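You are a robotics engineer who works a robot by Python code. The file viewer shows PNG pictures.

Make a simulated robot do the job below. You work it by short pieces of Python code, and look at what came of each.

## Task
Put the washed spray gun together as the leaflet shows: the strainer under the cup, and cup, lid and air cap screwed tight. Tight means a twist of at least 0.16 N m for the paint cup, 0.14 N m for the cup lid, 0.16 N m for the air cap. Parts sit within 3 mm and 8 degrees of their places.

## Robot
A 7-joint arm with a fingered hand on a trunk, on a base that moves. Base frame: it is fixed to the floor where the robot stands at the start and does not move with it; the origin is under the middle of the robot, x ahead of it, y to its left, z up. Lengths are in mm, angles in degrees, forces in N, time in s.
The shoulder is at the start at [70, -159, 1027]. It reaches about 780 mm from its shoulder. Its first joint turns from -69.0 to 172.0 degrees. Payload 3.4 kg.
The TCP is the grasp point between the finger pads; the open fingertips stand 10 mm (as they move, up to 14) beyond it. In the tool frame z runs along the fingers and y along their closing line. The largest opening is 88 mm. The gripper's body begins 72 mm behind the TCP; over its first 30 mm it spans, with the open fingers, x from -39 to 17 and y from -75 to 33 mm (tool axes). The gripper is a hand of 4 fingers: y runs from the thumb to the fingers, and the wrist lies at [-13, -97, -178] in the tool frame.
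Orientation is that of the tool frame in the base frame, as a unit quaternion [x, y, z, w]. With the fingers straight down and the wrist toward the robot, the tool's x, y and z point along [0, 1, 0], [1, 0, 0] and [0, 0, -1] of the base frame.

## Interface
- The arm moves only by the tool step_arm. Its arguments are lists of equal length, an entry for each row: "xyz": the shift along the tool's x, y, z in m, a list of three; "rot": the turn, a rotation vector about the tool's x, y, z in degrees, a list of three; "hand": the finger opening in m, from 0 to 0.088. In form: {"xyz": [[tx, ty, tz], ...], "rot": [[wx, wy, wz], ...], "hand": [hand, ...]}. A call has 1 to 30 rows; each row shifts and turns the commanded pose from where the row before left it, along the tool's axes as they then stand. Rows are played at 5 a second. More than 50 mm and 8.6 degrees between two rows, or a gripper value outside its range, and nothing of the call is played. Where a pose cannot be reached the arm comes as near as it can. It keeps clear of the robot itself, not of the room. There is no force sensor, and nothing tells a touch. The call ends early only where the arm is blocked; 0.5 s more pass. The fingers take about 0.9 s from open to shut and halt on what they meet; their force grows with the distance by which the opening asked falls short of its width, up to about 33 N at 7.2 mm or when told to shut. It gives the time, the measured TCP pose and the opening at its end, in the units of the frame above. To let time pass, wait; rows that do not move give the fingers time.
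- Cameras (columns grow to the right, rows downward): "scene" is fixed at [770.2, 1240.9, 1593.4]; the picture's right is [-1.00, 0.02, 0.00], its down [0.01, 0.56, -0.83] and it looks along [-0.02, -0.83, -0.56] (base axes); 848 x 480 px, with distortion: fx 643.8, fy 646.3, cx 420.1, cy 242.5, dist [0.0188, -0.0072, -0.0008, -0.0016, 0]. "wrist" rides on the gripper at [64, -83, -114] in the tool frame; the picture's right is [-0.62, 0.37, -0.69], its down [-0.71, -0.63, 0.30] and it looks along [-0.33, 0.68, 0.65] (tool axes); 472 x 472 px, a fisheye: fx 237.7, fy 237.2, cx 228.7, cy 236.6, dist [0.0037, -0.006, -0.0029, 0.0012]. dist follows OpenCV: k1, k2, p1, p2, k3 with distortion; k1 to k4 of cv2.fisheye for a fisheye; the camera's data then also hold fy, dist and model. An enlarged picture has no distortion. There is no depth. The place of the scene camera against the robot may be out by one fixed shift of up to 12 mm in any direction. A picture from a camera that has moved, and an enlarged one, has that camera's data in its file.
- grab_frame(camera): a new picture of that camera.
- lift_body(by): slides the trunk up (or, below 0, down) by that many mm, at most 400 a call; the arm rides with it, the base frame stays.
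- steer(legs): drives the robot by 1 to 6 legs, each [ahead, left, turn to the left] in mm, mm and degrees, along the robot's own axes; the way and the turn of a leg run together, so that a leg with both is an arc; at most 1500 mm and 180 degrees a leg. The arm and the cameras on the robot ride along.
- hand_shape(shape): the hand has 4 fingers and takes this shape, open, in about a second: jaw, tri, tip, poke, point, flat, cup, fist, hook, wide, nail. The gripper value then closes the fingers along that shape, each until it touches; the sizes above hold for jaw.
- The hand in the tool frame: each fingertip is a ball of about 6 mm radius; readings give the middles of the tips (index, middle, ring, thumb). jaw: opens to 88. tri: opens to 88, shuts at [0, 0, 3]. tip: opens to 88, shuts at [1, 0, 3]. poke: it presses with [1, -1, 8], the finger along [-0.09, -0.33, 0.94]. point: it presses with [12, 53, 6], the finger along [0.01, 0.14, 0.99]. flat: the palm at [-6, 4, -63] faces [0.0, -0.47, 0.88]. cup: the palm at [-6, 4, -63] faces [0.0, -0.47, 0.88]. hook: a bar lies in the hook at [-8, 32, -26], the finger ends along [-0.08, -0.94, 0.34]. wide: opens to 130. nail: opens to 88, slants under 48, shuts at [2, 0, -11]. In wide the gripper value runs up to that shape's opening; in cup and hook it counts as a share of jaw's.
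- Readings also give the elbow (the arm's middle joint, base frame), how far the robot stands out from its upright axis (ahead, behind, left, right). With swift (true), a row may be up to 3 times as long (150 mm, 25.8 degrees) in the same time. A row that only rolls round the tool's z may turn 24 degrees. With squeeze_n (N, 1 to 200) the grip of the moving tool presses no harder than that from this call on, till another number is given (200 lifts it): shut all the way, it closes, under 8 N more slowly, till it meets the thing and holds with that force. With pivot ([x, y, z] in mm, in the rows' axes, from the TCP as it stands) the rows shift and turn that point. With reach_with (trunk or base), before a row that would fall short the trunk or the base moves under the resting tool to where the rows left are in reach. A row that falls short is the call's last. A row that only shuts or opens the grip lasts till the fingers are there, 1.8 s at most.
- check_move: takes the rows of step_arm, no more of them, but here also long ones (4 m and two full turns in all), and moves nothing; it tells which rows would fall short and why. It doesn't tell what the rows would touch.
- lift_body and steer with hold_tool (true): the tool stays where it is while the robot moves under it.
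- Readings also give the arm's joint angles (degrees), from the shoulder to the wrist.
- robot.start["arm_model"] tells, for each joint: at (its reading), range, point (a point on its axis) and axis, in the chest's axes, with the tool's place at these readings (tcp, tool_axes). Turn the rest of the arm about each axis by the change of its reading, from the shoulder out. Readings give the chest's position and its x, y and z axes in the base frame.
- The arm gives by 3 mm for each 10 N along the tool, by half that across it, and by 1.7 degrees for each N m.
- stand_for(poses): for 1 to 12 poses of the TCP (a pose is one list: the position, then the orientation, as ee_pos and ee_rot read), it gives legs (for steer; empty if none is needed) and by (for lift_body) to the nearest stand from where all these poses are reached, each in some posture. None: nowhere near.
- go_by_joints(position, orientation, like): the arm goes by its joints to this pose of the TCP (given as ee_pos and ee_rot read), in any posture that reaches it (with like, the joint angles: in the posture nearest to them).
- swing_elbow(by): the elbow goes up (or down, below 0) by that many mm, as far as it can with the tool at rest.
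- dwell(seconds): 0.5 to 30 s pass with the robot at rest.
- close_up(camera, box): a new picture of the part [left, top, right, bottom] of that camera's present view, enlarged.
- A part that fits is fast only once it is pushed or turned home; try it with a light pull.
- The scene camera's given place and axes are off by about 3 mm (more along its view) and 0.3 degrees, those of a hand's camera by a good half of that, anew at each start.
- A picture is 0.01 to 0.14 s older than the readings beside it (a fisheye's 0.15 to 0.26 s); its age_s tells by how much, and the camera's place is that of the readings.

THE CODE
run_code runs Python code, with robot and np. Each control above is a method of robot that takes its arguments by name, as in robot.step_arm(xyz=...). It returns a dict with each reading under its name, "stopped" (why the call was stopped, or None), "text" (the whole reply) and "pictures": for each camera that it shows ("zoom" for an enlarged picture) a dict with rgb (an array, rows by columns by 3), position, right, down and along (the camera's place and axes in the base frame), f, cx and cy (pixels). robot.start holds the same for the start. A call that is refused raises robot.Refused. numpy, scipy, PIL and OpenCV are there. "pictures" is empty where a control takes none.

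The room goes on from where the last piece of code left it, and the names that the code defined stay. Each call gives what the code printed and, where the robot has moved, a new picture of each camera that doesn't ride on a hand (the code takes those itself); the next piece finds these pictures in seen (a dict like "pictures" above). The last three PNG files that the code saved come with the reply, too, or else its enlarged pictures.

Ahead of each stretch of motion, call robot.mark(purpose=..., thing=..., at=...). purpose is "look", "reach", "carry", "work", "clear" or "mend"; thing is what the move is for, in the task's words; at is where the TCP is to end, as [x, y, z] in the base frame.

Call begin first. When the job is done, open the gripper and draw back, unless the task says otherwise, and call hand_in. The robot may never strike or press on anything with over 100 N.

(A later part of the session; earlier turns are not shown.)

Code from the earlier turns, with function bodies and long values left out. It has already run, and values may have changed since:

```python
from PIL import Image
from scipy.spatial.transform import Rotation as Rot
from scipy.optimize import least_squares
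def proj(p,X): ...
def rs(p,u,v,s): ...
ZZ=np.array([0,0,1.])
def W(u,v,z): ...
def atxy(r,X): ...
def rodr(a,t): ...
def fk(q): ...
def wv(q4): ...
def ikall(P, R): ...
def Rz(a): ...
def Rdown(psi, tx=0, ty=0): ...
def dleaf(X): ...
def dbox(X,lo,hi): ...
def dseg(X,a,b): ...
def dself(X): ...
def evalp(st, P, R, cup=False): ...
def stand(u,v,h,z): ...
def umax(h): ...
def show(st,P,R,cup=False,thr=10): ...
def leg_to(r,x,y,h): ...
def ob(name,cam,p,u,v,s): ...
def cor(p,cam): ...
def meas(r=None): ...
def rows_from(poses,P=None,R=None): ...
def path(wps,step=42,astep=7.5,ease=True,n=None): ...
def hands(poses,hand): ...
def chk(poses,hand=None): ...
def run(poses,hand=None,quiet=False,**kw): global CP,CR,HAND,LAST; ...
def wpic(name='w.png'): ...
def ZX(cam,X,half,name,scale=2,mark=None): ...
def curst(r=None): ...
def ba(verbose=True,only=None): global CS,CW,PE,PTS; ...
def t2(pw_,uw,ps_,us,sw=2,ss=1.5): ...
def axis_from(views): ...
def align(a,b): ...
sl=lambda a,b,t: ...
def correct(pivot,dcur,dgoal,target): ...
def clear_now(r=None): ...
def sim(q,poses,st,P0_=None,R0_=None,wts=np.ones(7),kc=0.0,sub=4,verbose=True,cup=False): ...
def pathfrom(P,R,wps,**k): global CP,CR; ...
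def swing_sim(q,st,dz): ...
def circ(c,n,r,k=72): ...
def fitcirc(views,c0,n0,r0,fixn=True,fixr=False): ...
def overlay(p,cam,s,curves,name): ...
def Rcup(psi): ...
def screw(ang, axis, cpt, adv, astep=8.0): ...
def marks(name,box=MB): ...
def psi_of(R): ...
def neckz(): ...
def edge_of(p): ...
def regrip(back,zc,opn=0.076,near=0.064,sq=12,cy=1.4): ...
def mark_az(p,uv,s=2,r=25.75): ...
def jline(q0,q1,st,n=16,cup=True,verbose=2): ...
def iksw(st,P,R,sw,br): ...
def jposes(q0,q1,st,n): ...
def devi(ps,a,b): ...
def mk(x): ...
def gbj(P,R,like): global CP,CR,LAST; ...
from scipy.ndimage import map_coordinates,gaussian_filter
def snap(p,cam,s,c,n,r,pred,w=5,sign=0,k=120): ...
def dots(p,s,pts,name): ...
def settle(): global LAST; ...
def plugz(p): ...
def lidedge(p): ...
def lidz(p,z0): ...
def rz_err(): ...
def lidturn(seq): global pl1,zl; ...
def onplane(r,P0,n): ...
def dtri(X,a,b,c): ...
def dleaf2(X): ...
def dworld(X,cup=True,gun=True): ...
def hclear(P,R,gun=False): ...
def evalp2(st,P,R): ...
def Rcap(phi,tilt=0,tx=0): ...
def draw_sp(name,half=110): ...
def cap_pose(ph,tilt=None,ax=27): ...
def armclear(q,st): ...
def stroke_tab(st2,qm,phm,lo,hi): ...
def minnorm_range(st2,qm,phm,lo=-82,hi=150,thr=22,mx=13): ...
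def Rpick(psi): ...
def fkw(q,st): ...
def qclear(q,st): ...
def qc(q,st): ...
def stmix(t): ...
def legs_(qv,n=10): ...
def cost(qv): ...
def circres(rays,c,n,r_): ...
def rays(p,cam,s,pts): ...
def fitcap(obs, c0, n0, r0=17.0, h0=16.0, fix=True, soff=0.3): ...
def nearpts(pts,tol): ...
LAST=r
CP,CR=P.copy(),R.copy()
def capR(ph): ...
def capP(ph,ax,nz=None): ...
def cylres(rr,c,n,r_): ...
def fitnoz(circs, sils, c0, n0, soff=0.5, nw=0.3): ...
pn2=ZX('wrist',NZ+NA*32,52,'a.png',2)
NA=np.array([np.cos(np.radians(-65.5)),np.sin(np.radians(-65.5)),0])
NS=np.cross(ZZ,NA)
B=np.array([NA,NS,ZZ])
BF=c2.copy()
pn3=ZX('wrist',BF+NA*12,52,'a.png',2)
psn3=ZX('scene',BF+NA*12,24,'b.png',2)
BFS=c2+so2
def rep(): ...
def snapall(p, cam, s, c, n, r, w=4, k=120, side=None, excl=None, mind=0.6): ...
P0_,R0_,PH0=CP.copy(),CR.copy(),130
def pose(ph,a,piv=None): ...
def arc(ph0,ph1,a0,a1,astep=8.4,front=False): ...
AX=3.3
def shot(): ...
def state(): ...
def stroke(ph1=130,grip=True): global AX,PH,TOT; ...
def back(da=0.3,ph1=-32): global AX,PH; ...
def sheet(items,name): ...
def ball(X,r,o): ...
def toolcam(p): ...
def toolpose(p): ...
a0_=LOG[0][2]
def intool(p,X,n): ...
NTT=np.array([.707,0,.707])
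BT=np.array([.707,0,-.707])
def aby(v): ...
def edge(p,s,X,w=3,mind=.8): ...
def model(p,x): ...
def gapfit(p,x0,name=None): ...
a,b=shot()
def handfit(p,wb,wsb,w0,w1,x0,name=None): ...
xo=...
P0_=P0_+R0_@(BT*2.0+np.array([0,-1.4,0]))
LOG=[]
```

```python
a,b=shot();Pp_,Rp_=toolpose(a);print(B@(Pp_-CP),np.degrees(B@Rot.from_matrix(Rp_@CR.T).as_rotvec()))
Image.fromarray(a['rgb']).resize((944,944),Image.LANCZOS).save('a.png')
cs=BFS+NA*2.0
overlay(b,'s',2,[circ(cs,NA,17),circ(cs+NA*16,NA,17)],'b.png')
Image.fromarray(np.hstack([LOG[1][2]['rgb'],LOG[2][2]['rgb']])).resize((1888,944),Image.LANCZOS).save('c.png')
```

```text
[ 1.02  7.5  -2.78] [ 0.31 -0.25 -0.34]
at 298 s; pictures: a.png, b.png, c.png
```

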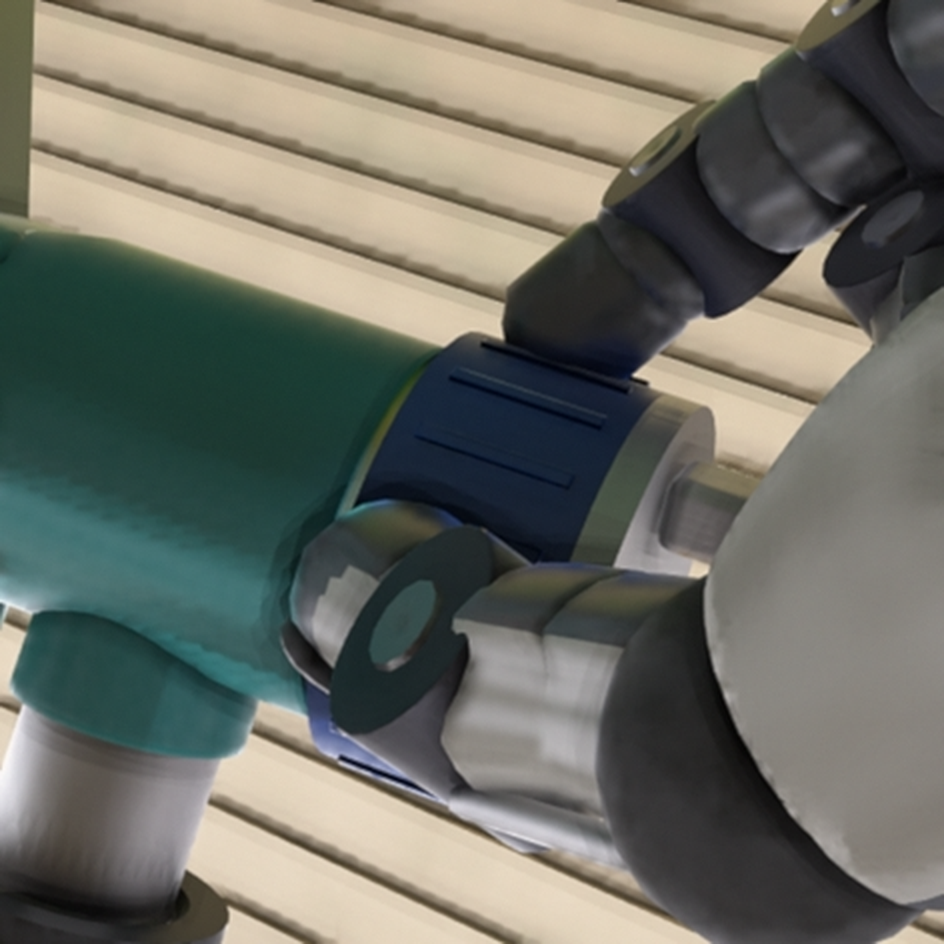

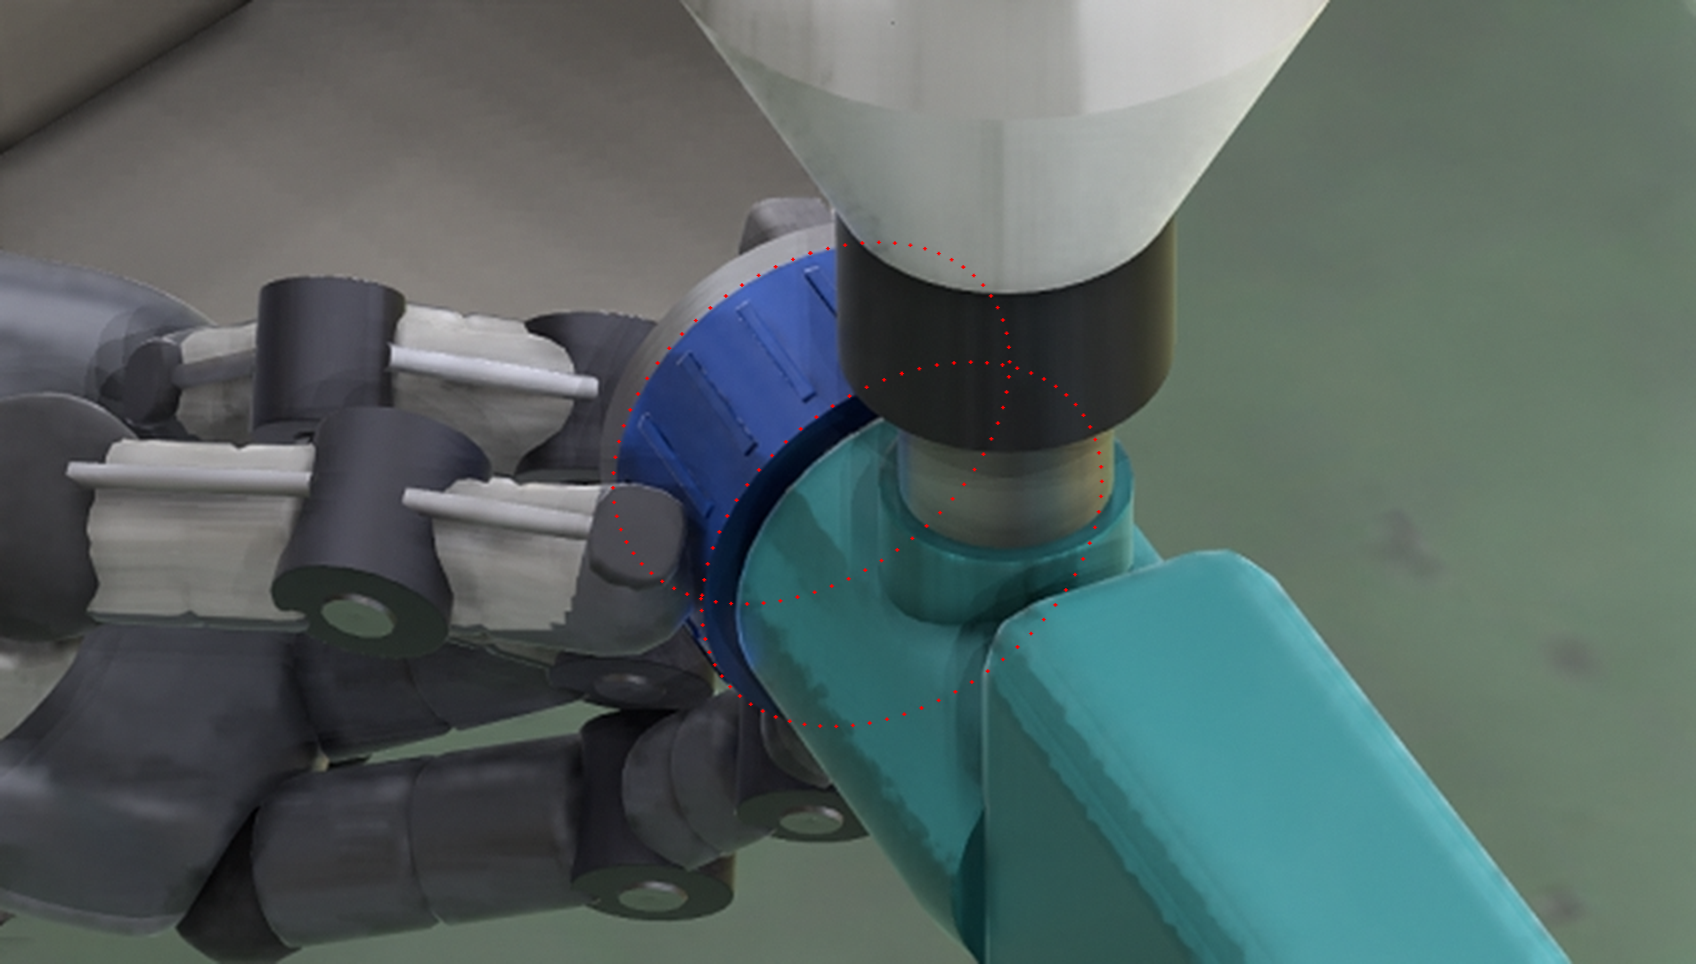

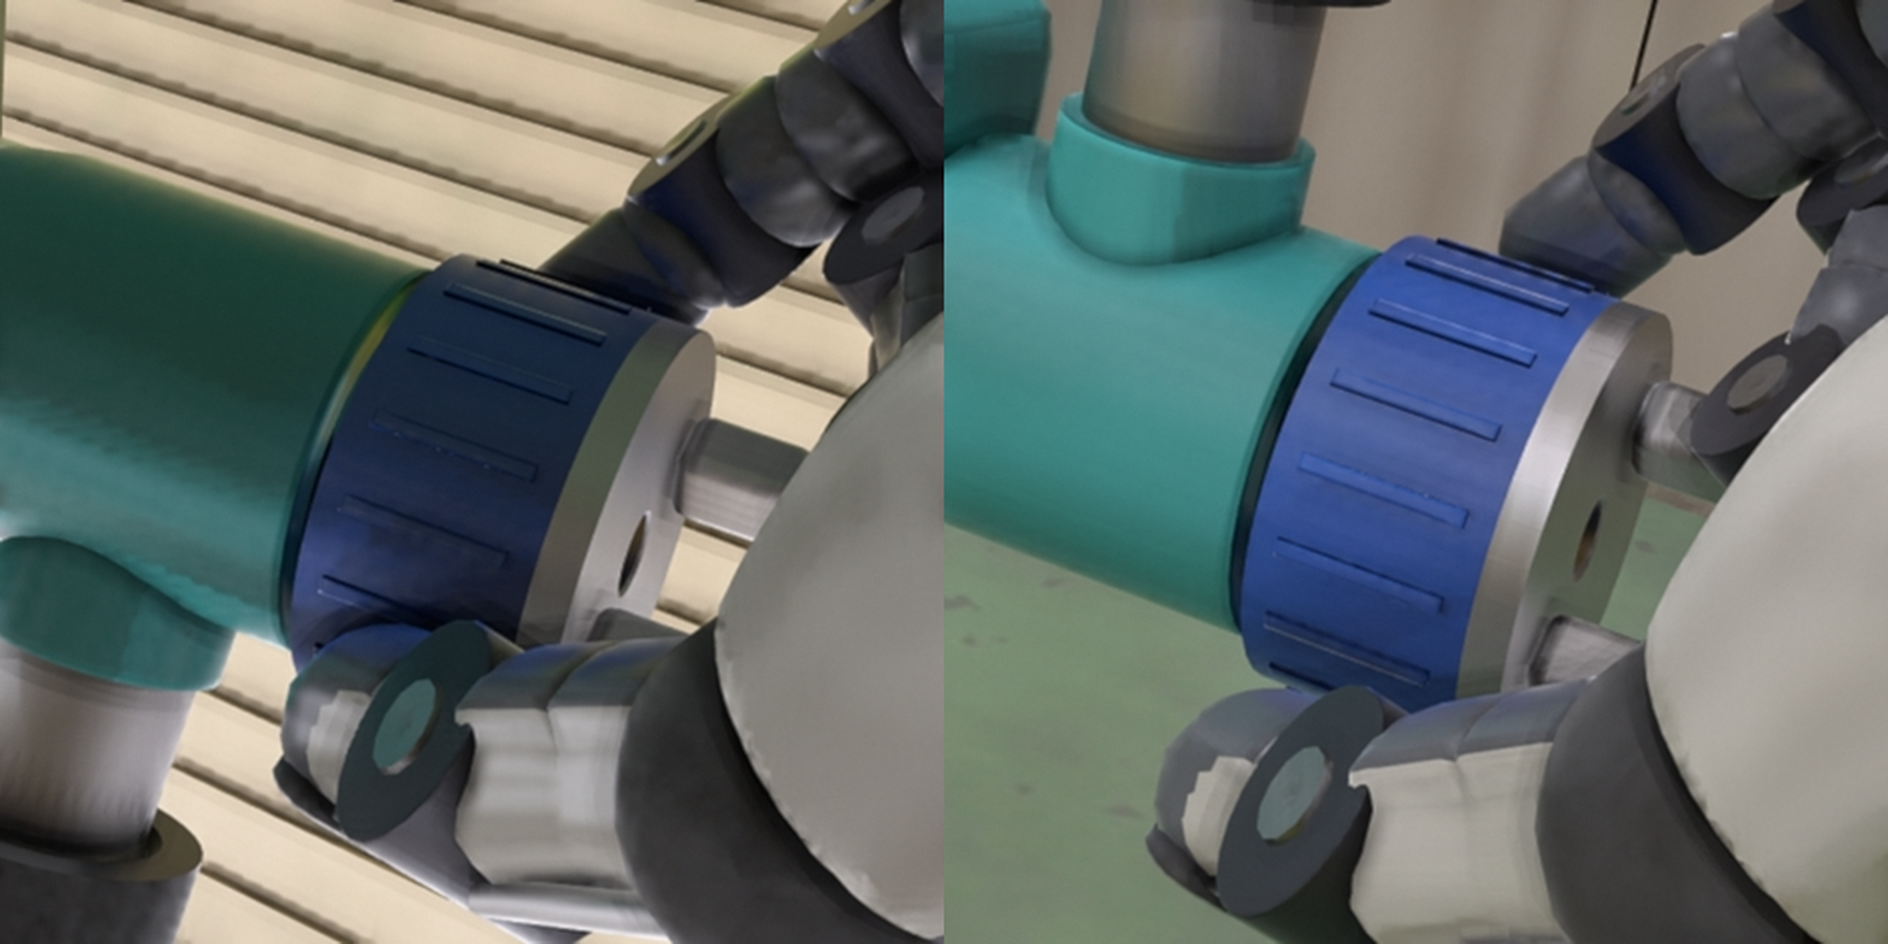

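```python
pa_stall,pb_stall=a,b
robot.mark(purpose="mend",thing="air cap",at=[float(x) for x in CP.round()])
run([(CP,CR)],hand=0.042)
P,R=rep()
a,b=shot()
Image.fromarray(a['rgb']).resize((944,944),Image.LANCZOS).save('a.png')
overlay(b,'s',2,[circ(cs,NA,17),circ(cs+NA*16,NA,17)],'b.png')
print(LAST['text'])
```

```text
t 299.5 pos [754.7 483.6 950.4] err [ 2.26  0.21 -0.75] rot err [ 0.09  0.07 -0.03] w 42.7 q [90.2, 25.1, 17.0, 61.4, 48.2, -91.0, 61.3] elbow [880.5, 255.5, 1179.2] chest z 1204.1  {"joints allow a turn about the tool's z of": [30.0, -190.0]}
PH 132 off [ 0.79  2.23 -0.75] rot err [-0.03  0.11 -0.03] tips [-0.4, 26.7, 3.2] [-0.3, -28.1, 2.4] 42.7
t: 300.0
ee_pos: [754.8, 483.6, 950.4]
ee_rot: [-0.499, -0.127, 0.627, 0.584]
gripper_width: 42.7
shape: tip
fingertips: [[-0.4, 26.7, 3.2], [-7.0, -3.1, -39.6], [-21.1, -5.1, -46.6], [-0.3, -28.1, 2.4]]
joint angles: [90.2, 25.1, 17.0, 61.4, 48.1, -91.0, 61.3]
elbow: [880.5, 255.5, 1179.2]
trunk travel left (down, up): [-827.0, 13.0]
robot x, y, heading: [508.0, 53.8, 68.9]
stands out: [604.0, 260.0, 251.0, 339.0]
chest position: [509.2, 51.0, 1204.1]
chest axes: [[0.3596, 0.9331, -0.0009], [-0.9331, 0.3596, 0.0012], [0.0014, 0.0004, 1.0]]
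at 300 s; pictures: scene, tmp.png, a.png, b.png
```

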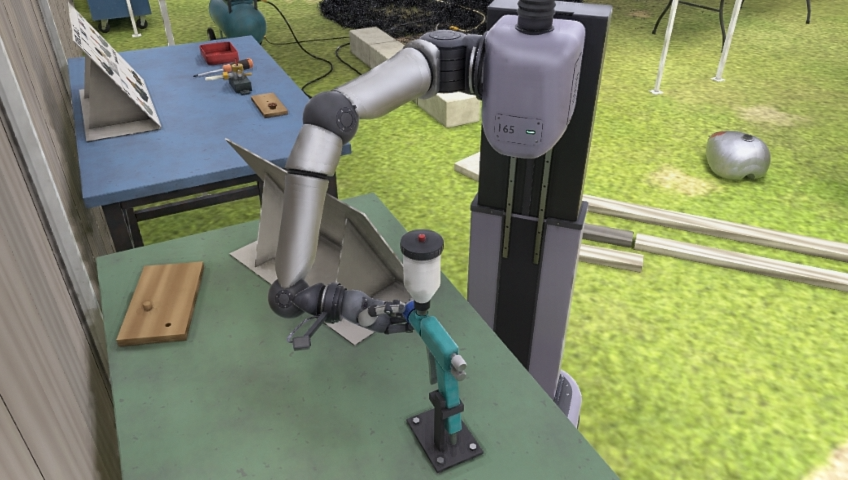

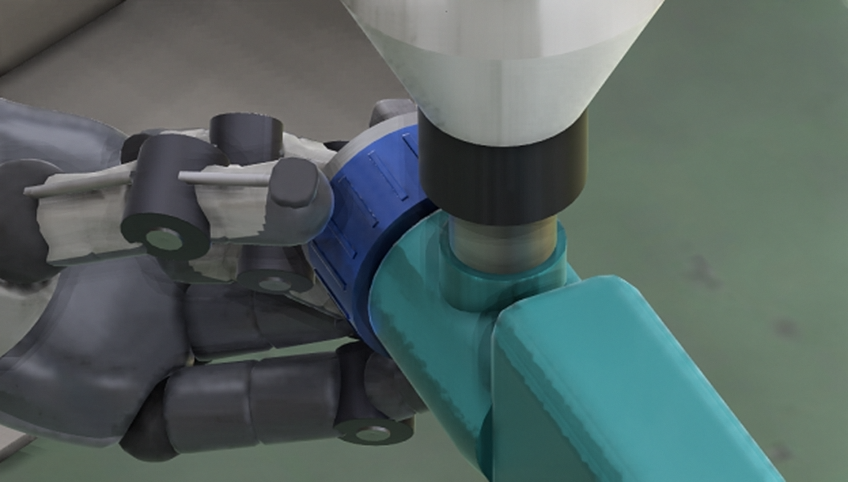

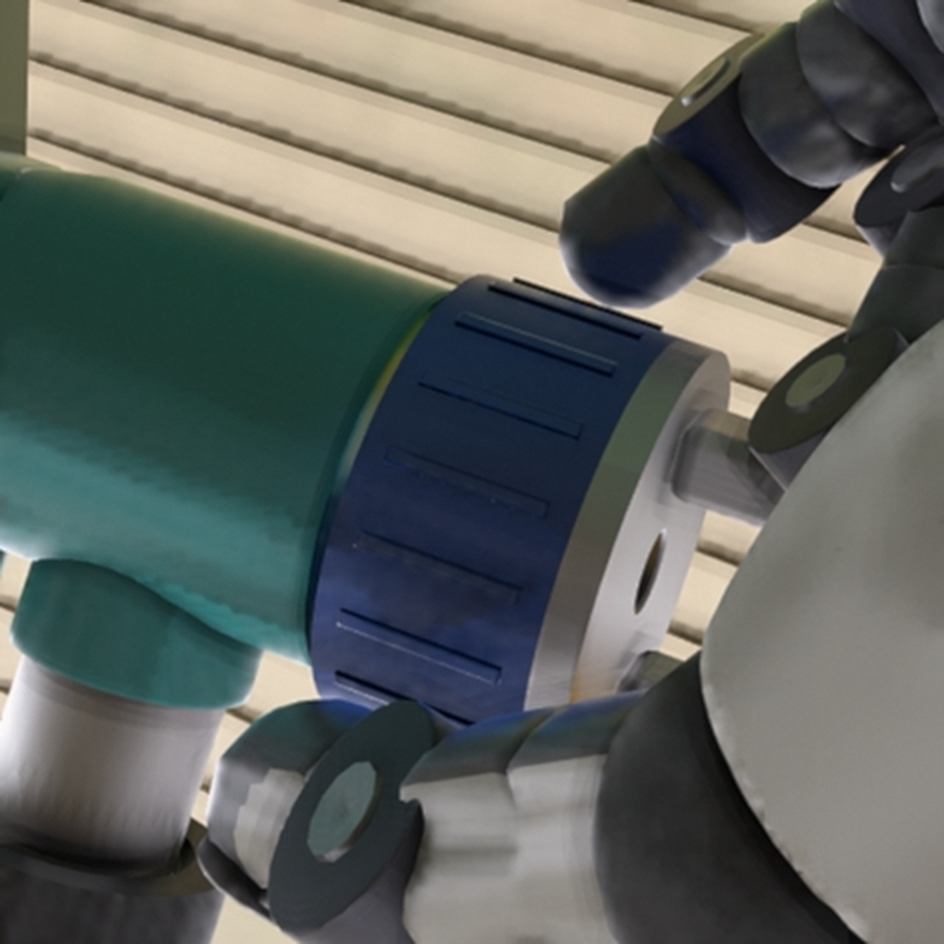

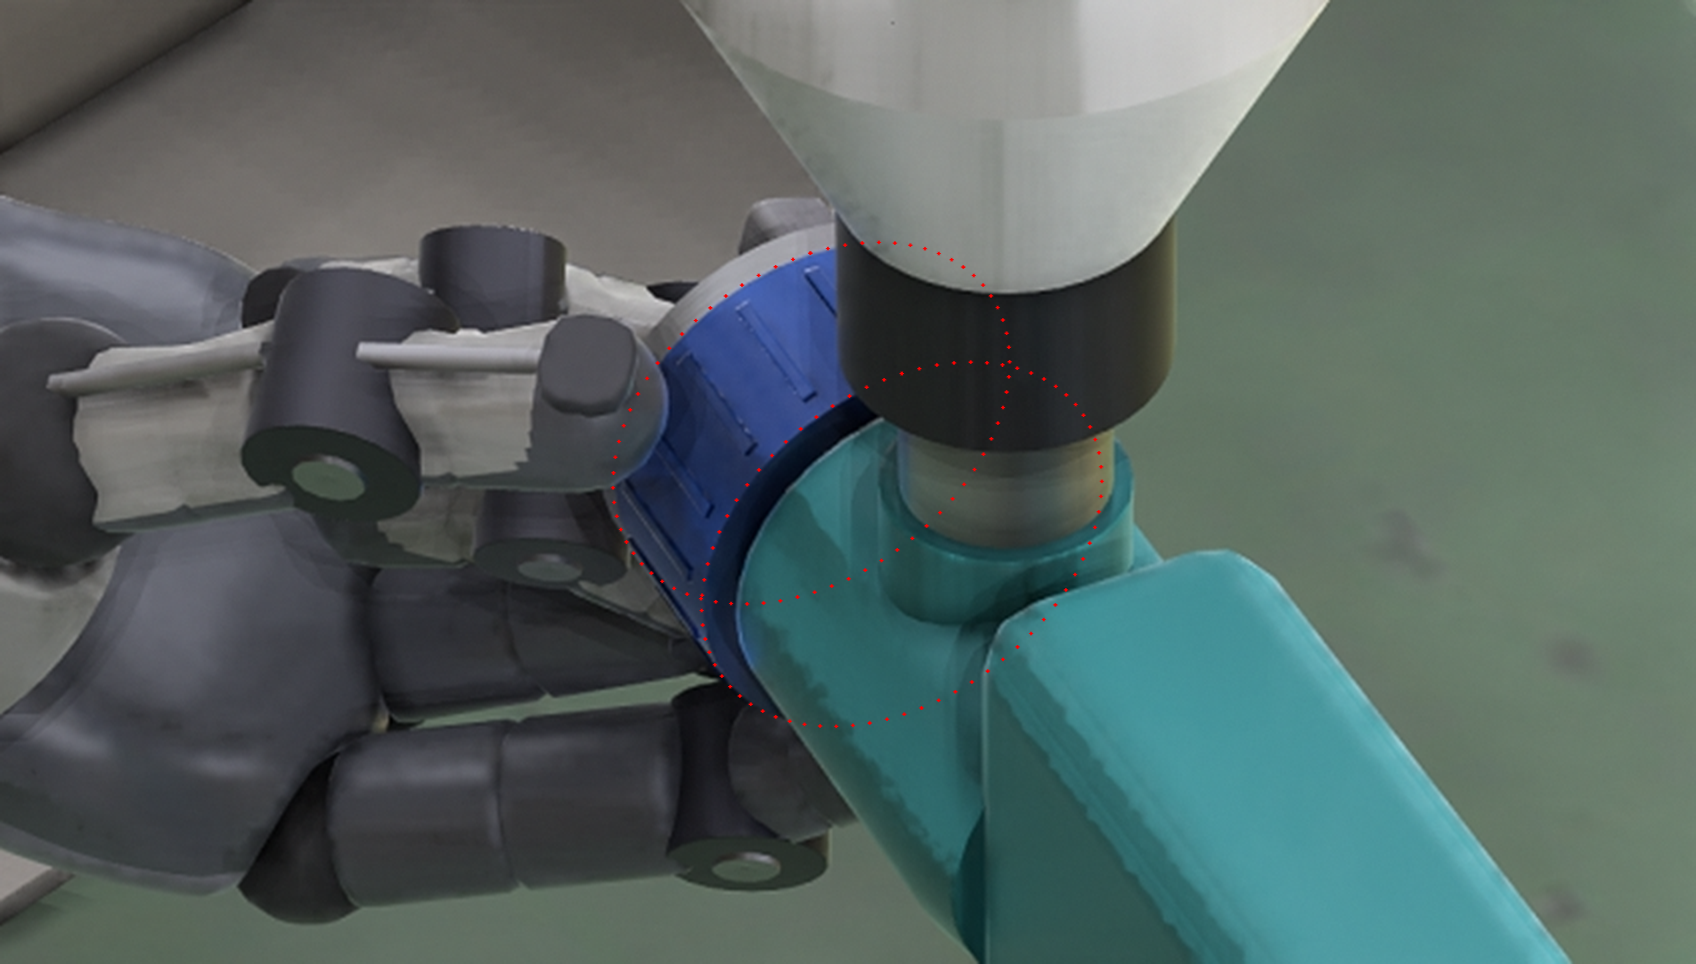

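```python
xe=handfit(a,[(440,295),(410,322),(380,365),(350,425),(325,495),(310,565),(306,620),(308,655)],[(130,181),(280,235),(420,286),(265,648),(300,659)],
 [(480,275),(445,298),(410,348),(375,412),(345,485),(322,560),(311,630),(313,680)],[(676,338),(648,365),(615,415),(585,475),(557,550),(536,630),(526,700)],[14.,-6,0,0,0,1.8],'a.png')
ce,ne,_=model(a,xe);Pe,Re=toolpose(a)
print('seen now',B@(ce-BF),'b dir',B@Re@BT,'y dir',B@Re[:,1])
# all settled sightings of the barrel front: (seen, tool rotation)
co,no,_=model(LOG[0][2],xo)
S=[(np.array([744.52,492.97,953.63]),toolpose(pn2)[1]),(np.array([744.53,493.07,953.25]),toolpose(pn3)[1]),(np.array([744.69,492.99,953.47]),toolpose(a0_)[1]),
   (np.array([742.28,492.05,959.09]),Re),(np.array([742.4,492.39,957.49]),Re),(ce,Re)]
A_=np.vstack([np.c_[np.eye(3),Rr@BT,Rr[:,1]] for _,Rr in S]);y_=np.concatenate([s for s,_ in S]);sol=np.linalg.lstsq(A_,y_,rcond=None)[0]
AXT=sol[:3];EB,EY=sol[3:];print('true barrel front rel BF',B@(AXT-BF),'camera error b,y',EB,EY,'res',(A_@sol-y_).reshape(-1,3)@B.T)
print('axis in tool by readings + camera error',aby(Re.T@(AXT-Pe))+[0,EB,EY])
```

```text
barrel a,b,y [13.27 -9.96  1.75] tilt [-0.16 -0.36] gap 1.79 med res 0.075
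seen now [-1.14 -3.1   2.94] b dir [ 0.    0.74 -0.67] y dir [ 0.01 -0.67 -0.74]
true barrel front rel BF [-0.26 -0.86  2.2 ] camera error b,y -2.534522026437289 -0.26323358045481565 res [[-0.28 -0.03 -0.22]
 [-0.19 -0.07  0.16]
 [-0.32  0.09  0.06]
 [-0.17 -0.14 -1.38]
 [ 0.09 -0.39  0.22]
 [ 0.87  0.54  1.15]]
axis in tool by readings + camera error [ 12.39 -10.33   0.54]
at 300 s; pictures: a.png
```

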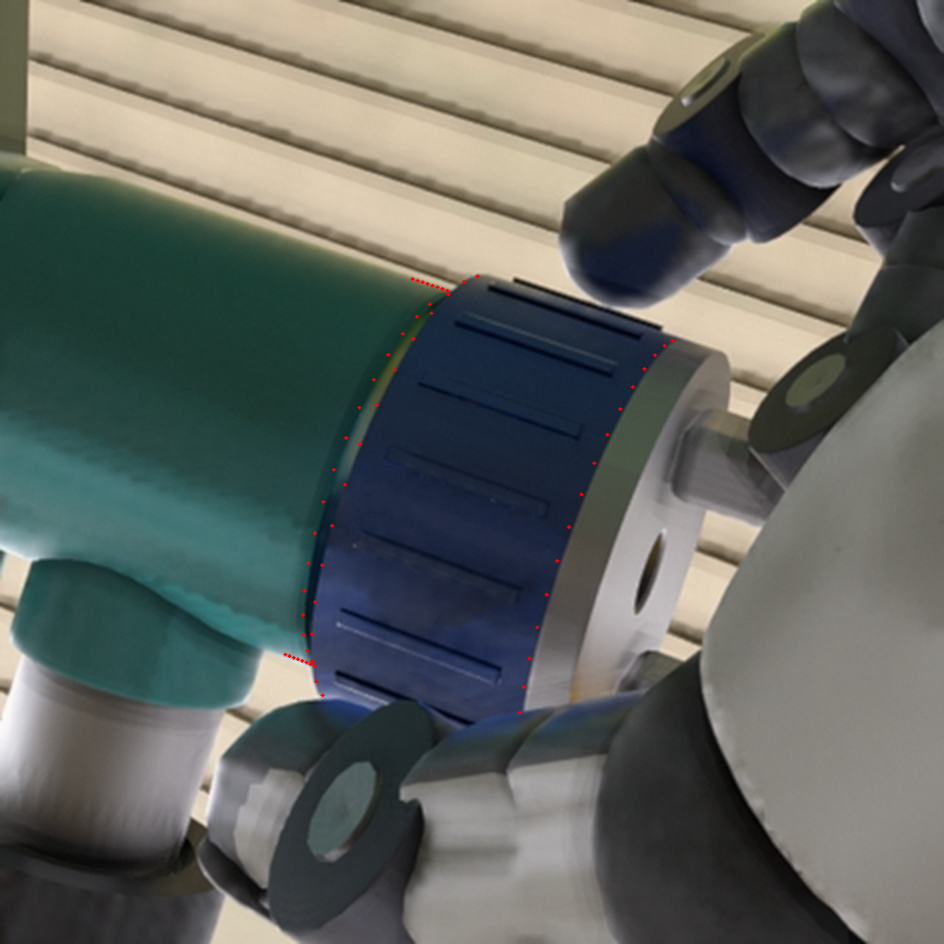

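```python
def ribang(p,uv,s=2):
    o,d=rs(cor(p,'s'),*uv,s);o2=(B@(o-BFS))[1:];d2=(B@d)[1:];A2=d2@d2;b2=o2@d2;t=(-b2-np.sqrt(b2*b2-A2*(o2@o2-17.4**2)))/A2
    X=B@(o+t*d-BFS);return round(float(np.degrees(np.arctan2(X[1],X[2]))),1),round(float(X[0]),1)
print('start',[ribang(psn3,u) for u in [(800,352),(738,402),(737,260),(806,231)]])
print('now  ',[ribang(b,u) for u in [(808,400),(750,450),(708,515),(743,305),(812,270)]])
OFFc=B.T@np.array([1.2,2.2,-1.0])
PIV0=AXT-OFFc
P0_=CP+CR@(BT*-8.6+np.array([0,1.5,0]));R0_=CR.copy();PH0=132;AX=0
print('axis in tool at new pose (reading frame)',aby(R0_.T@(PIV0-P0_)))
tg=[pose(132-40*t,1.3*min(1,3*t)) for t in (.1,.3,.5,.7,.9,1)]
d0=CP-pose(132,0)[0]
tg=[(p_+d0*w_,r_) for (p_,r_),w_ in zip(tg,(.75,.35,.08,0,0,0))]
robot.mark(purpose="mend",thing="air cap",at=[float(x) for x in tg[-1][0].round()])
run(tg,hand=0.042);PH=92;AX=1.3
P,R=rep()
a,b=shot();pa_o,pb_o=a,b
Image.fromarray(a['rgb']).resize((944,944),Image.LANCZOS).save('a.png')
overlay(b,'s',2,[circ(cs,NA,17),circ(cs+NA*16,NA,17)],'b.png')
print('axis in tool by readings + camera error',aby(R.T@(AXT-P))+[0,EB,EY])
```

```text
start [(18.5, 8.2), (38.5, 8.1), (17.3, 20.2), (-2.2, 20.1)]
now   [(24.1, 3.5), (43.3, 3.7), (63.6, 3.5), (22.9, 15.7), (3.1, 15.7)]
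axis in tool at new pose (reading frame) [13.45  0.12 -1.64]
t 302.4 pos [750.2 480.  956.4] err [3.1  0.49 1.08] rot err [-0.22 -0.03  0.14] w 42.4 q [116.0, 25.0, 8.2, 89.6, 41.4, -53.5, 40.7] elbow [873.2, 244.5, 1291.5] chest z 1204.1  {"joints allow a turn about the tool's z of": [70.0, -190.0]}
PH 92 off [0.85 3.03 1.28] rot err [-0.06 -0.21  0.14] tips [-0.4, 26.7, 3.2] [-0.3, -28.1, 2.4] 42.4
axis in tool by readings + camera error [14.43 -3.13  0.34]
at 303 s; pictures: scene, tmp.png, a.png, b.png
```

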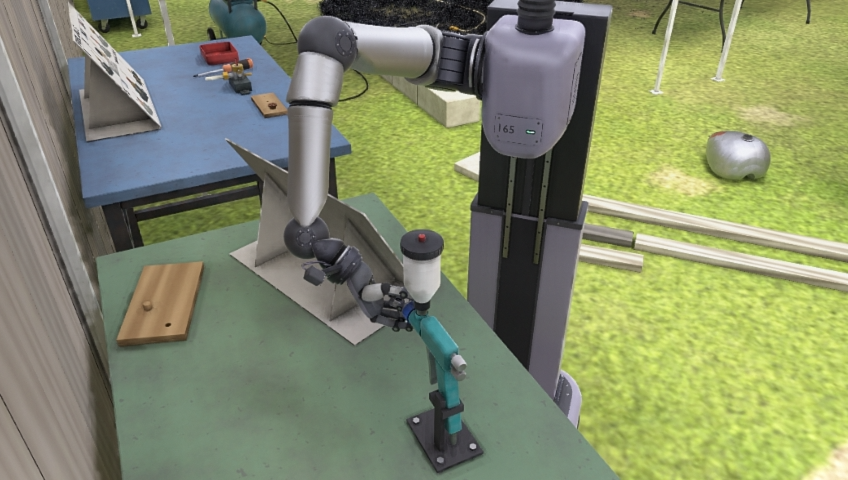

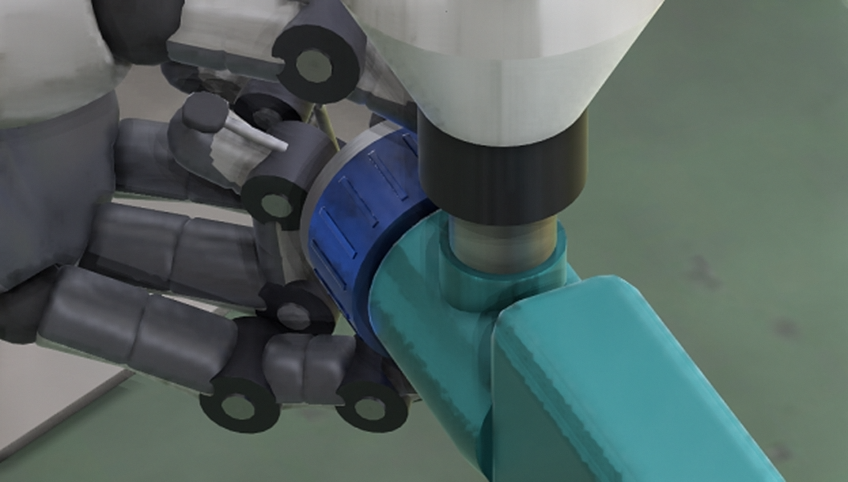

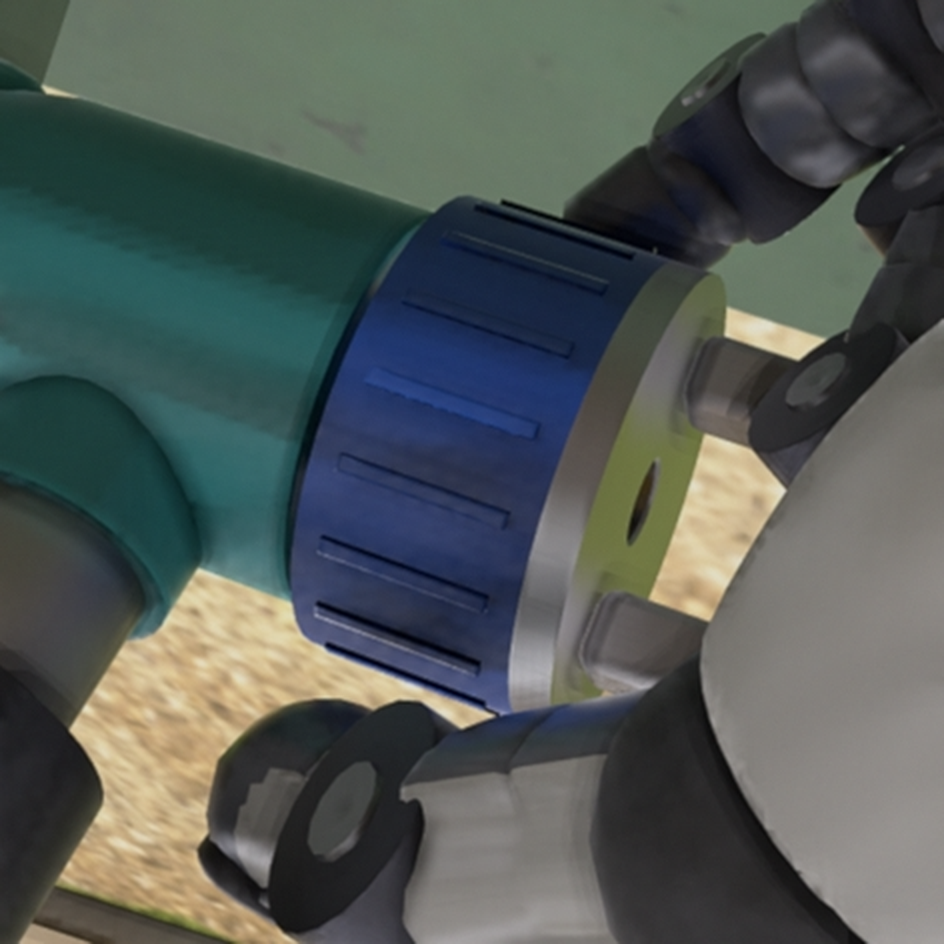

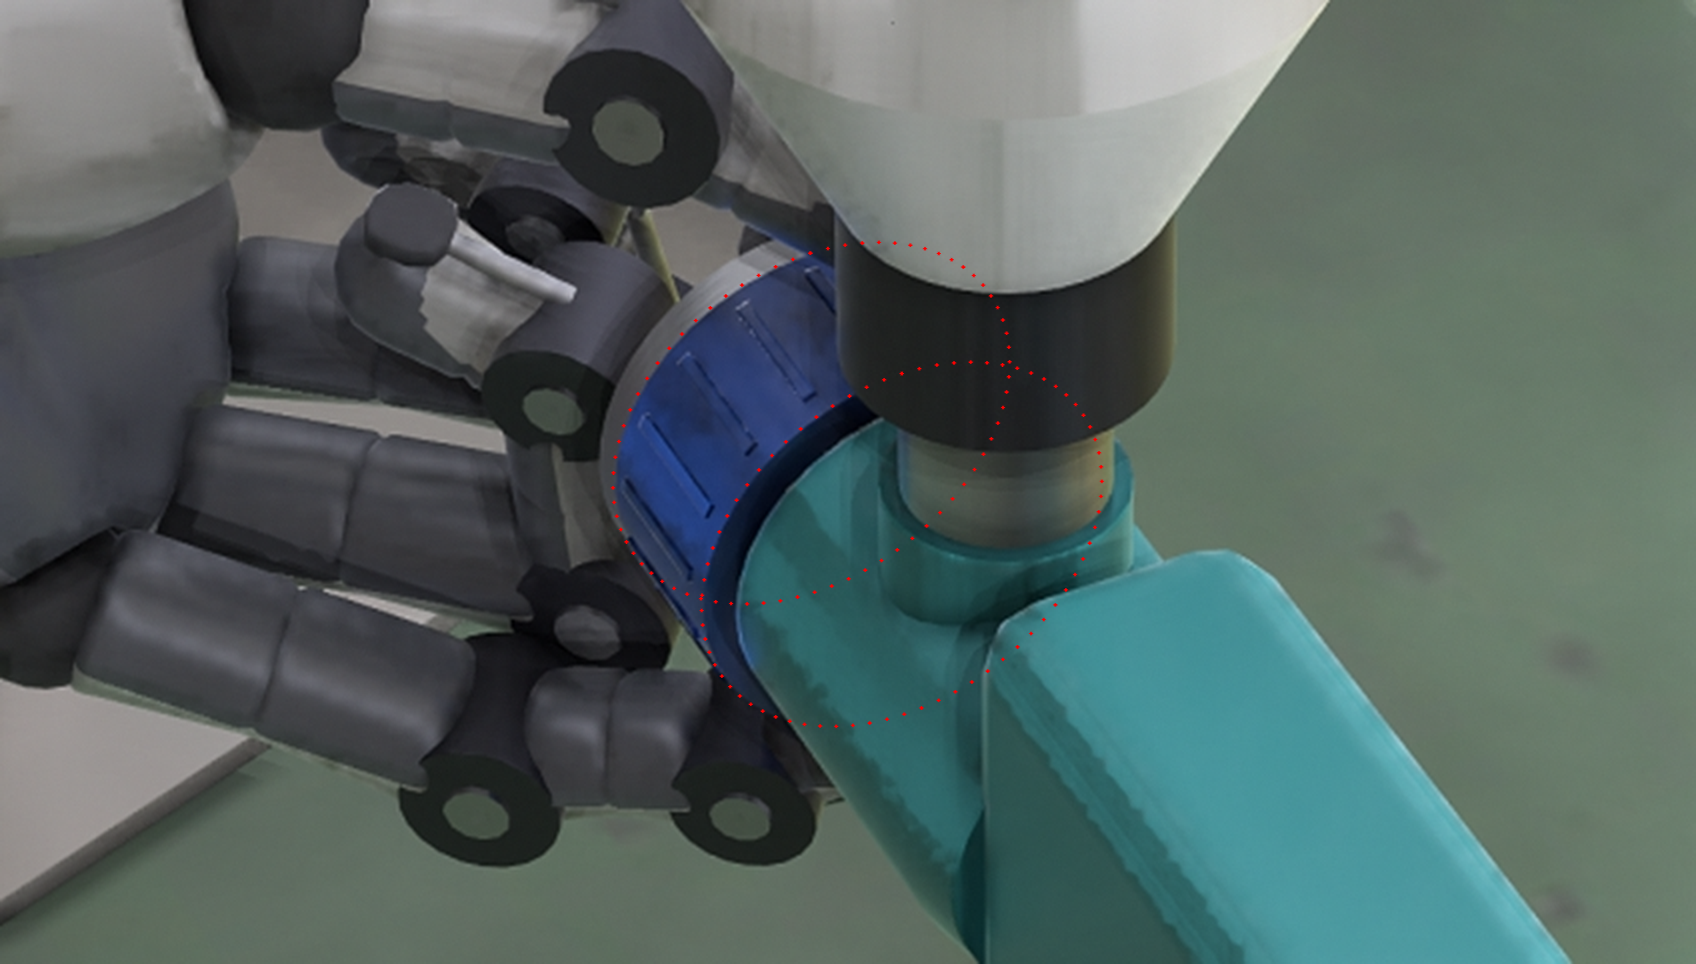

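```python
xo2=handfit(a,[(428,216),(400,243),(370,288),(338,350),(312,420),(295,490),(288,550),(290,590)],[(130,110),(280,160),(410,206),(205,570),(280,595)],
 [(468,196),(435,215),(400,265),(362,335),(330,410),(305,490),(293,560),(294,615),(308,642)],[(672,263),(640,292),(608,340),(575,410),(545,485),(522,570),(511,645),(509,705)],[14.5,-1.5,0,0,0,1.8])
co,no,_=model(a,xo2);Po,Ro=toolpose(a);camw=cor(a,'w')['position'];vd=(co-camw)/np.linalg.norm(co-camw)
for dd in (-3,-1.5,0,1.5,3):
    out=[]
    for uw,us in (((341,810),(628,131)),((708,80),(740,817))):
        o1,d1=rs(cor(a,'w'),*uw,2);o2,d2=rs(cor(b,'s'),*us,2);m=np.cross(d1,d2);m/=np.linalg.norm(m);out.append(round(float(m@((o1-co-vd*dd)-(o2-BFS))),2))
    print(dd,out,aby(Ro.T@(co+vd*dd-Po)))
```

```text
barrel a,b,y [13.36 -0.54  0.84] tilt [ 0.38 -0.39] gap 1.47 med res 0.112
-3 [-0.54, 0.01] [12.44  1.81 -0.79]
-1.5 [-0.29, -0.2] [12.9   0.64  0.02]
0 [-0.04, -0.42] [13.36 -0.54  0.84]
1.5 [0.22, -0.64] [13.82 -1.71  1.65]
3 [0.47, -0.86] [14.28 -2.88  2.47]
at 303 s; pictures: none, as the robot has not moved
```

```python
PIV0=CP+CR@(BT*0.6+np.array([0,1.0,0]));P0_=CP+CR@np.array([0,1.2,0]);R0_=CR.copy();PH0=92;AX=0
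robot.mark(purpose="work",thing="air cap",at=[float(x) for x in pose(120,0)[0].round()])
run([pose(92,0),pose(92,0)]+[pose(p_,-0.1) for p_ in (96,102,108,113,117,120)],hand=[0.036]+[0.0]*7);PH=120
P,R=rep()
a,b=shot();pa_1,pb_1=a,b
Image.fromarray(a['rgb']).resize((944,944),Image.LANCZOS).save('a.png')
overlay(b,'s',2,[circ(cs,NA,17),circ(cs+NA*16,NA,17)],'b.png')
print('axis in tool by readings + camera error',aby(R.T@(AXT-P))+[0,EB,EY])
```

```text
t 305.2 pos [747.1 480.2 957.2] err [0.09 0.63 2.77] rot err [ 0.23 -0.    0.17] w 27.6 q [99.4, 26.1, 14.0, 72.1, 44.4, -79.4, 54.1] elbow [882.7, 254.8, 1216.7] chest z 1204.2  {"joints allow a turn about the tool's z of": [40.0, -190.0]}
PH 120 off [-0.44  0.3   2.87] rot err [0.1  0.21 0.17] tips [1.1, 18.1, 2.9] [-1.8, -20.4, 1.9] 27.6
axis in tool by readings + camera error [13.03  0.1  -0.16]
at 306 s; pictures: scene, tmp.png, a.png, b.png
```

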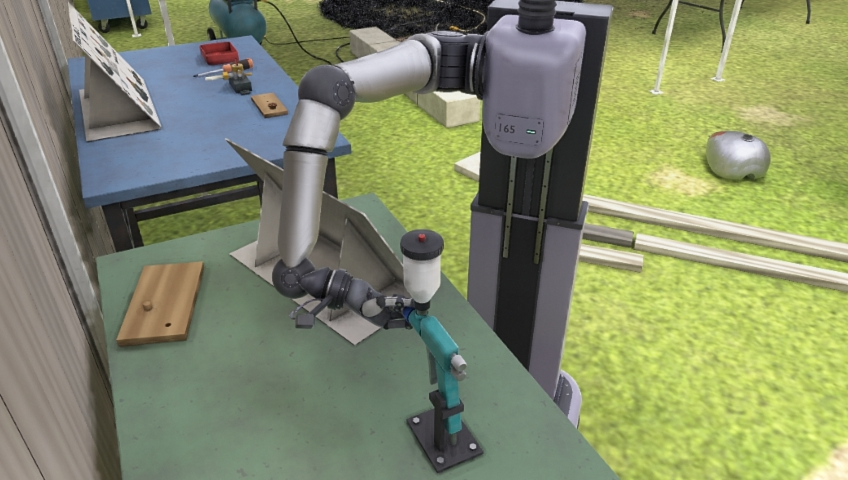

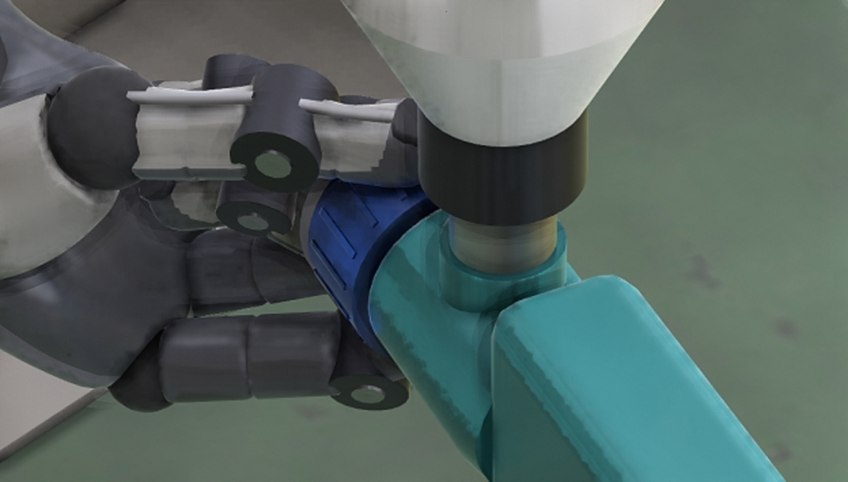

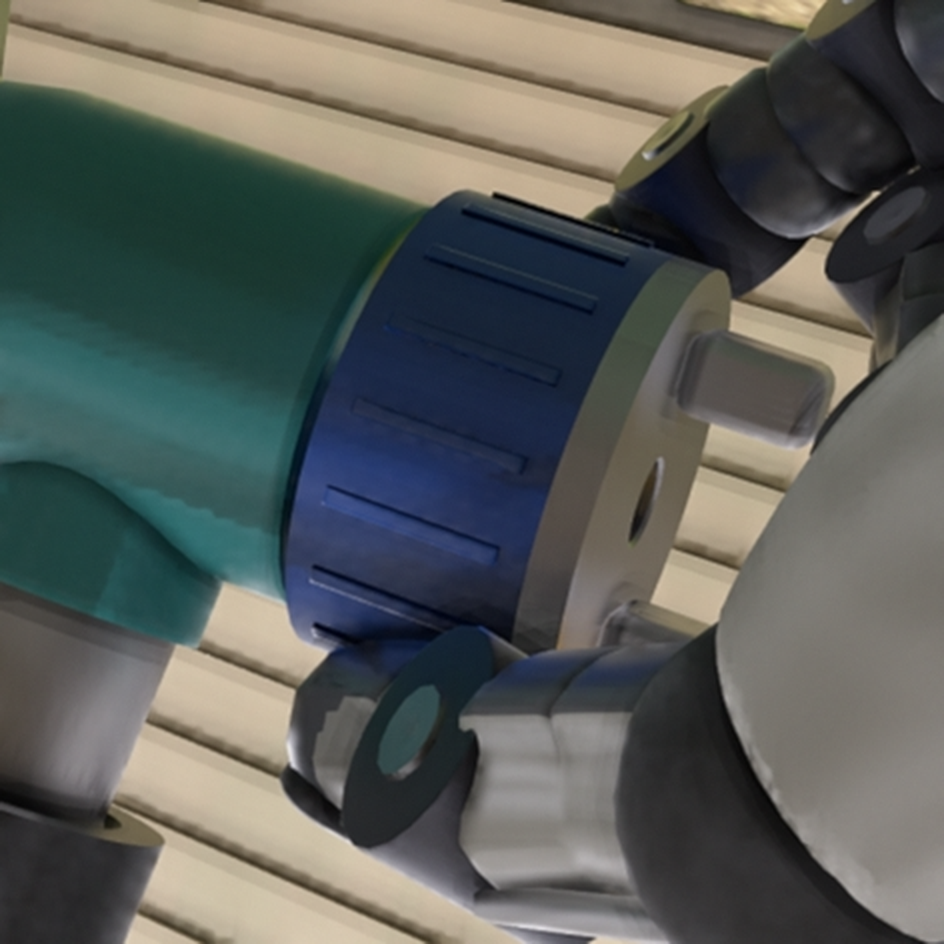

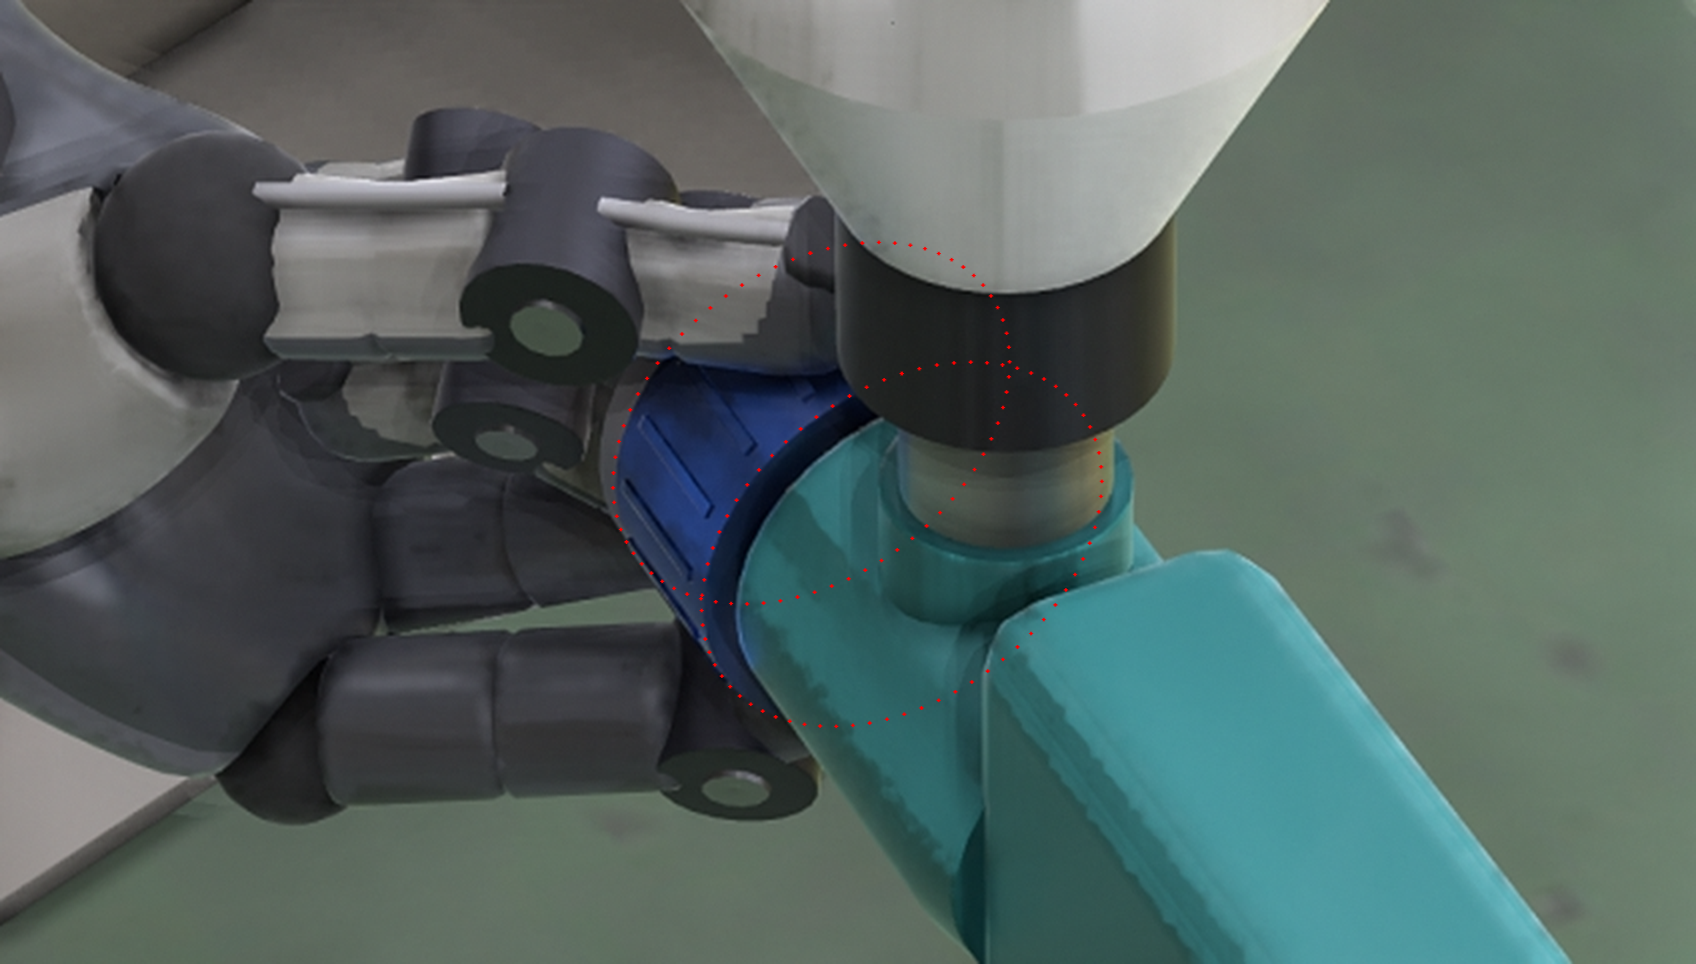

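```python
def horns(c,gap,ang):
    e=ZZ*np.cos(np.radians(ang))+NS*np.sin(np.radians(ang));t=np.cross(NA,e);out=[]
    for sg in (1,-1):
        for h_ in (19,29):
            out.append(np.array([c+NA*(gap+h_)+sg*e*r_+t*w_ for r_,w_ in [(7,-3.5),(9.5,-3.5),(12,-3.5),(12,0),(12,3.5),(9.5,3.5),(7,3.5),(7,0)]]))
    return out
x1=handfit(a,[(424,213),(395,243),(365,290),(335,352),(308,420),(290,490),(282,550),(284,595)],[(130,103),(280,156),(410,203),(225,578),(275,596)],
 [(466,191),(432,210),(395,263),(358,333),(325,410),(300,490),(287,560),(288,615),(302,642)],[(674,258),(645,285),(612,338),(580,405),(548,480),(525,560),(514,640)],[14,-1.5,0,0,0,1.8])
c1_,n1_,_=model(a,x1)
ims=[]
for p_,c_,g_,angs in ((pa_o,co,xo2[5],(-14.7,5.3)),(a,c1_,x1[5],(-14.7,5.3))):
    row=[]
    for ang in angs:
        overlay(p_,'w',2,horns(c_,g_,ang),'tmp.png');row.append(np.array(Image.open('tmp.png'))[200:760,480:944])
    ims+=row
Image.fromarray(np.hstack(ims)).save('a.png')
overlay(pn3,'w',2,horns(np.array([744.53,493.07,953.25]),6.5,0),'b.png')
```

```text
barrel a,b,y [12.94  1.55 -0.54] tilt [ 1.2  -0.74] gap 1.41 med res 0.112
at 306 s; pictures: tmp.png, a.png, b.png
```

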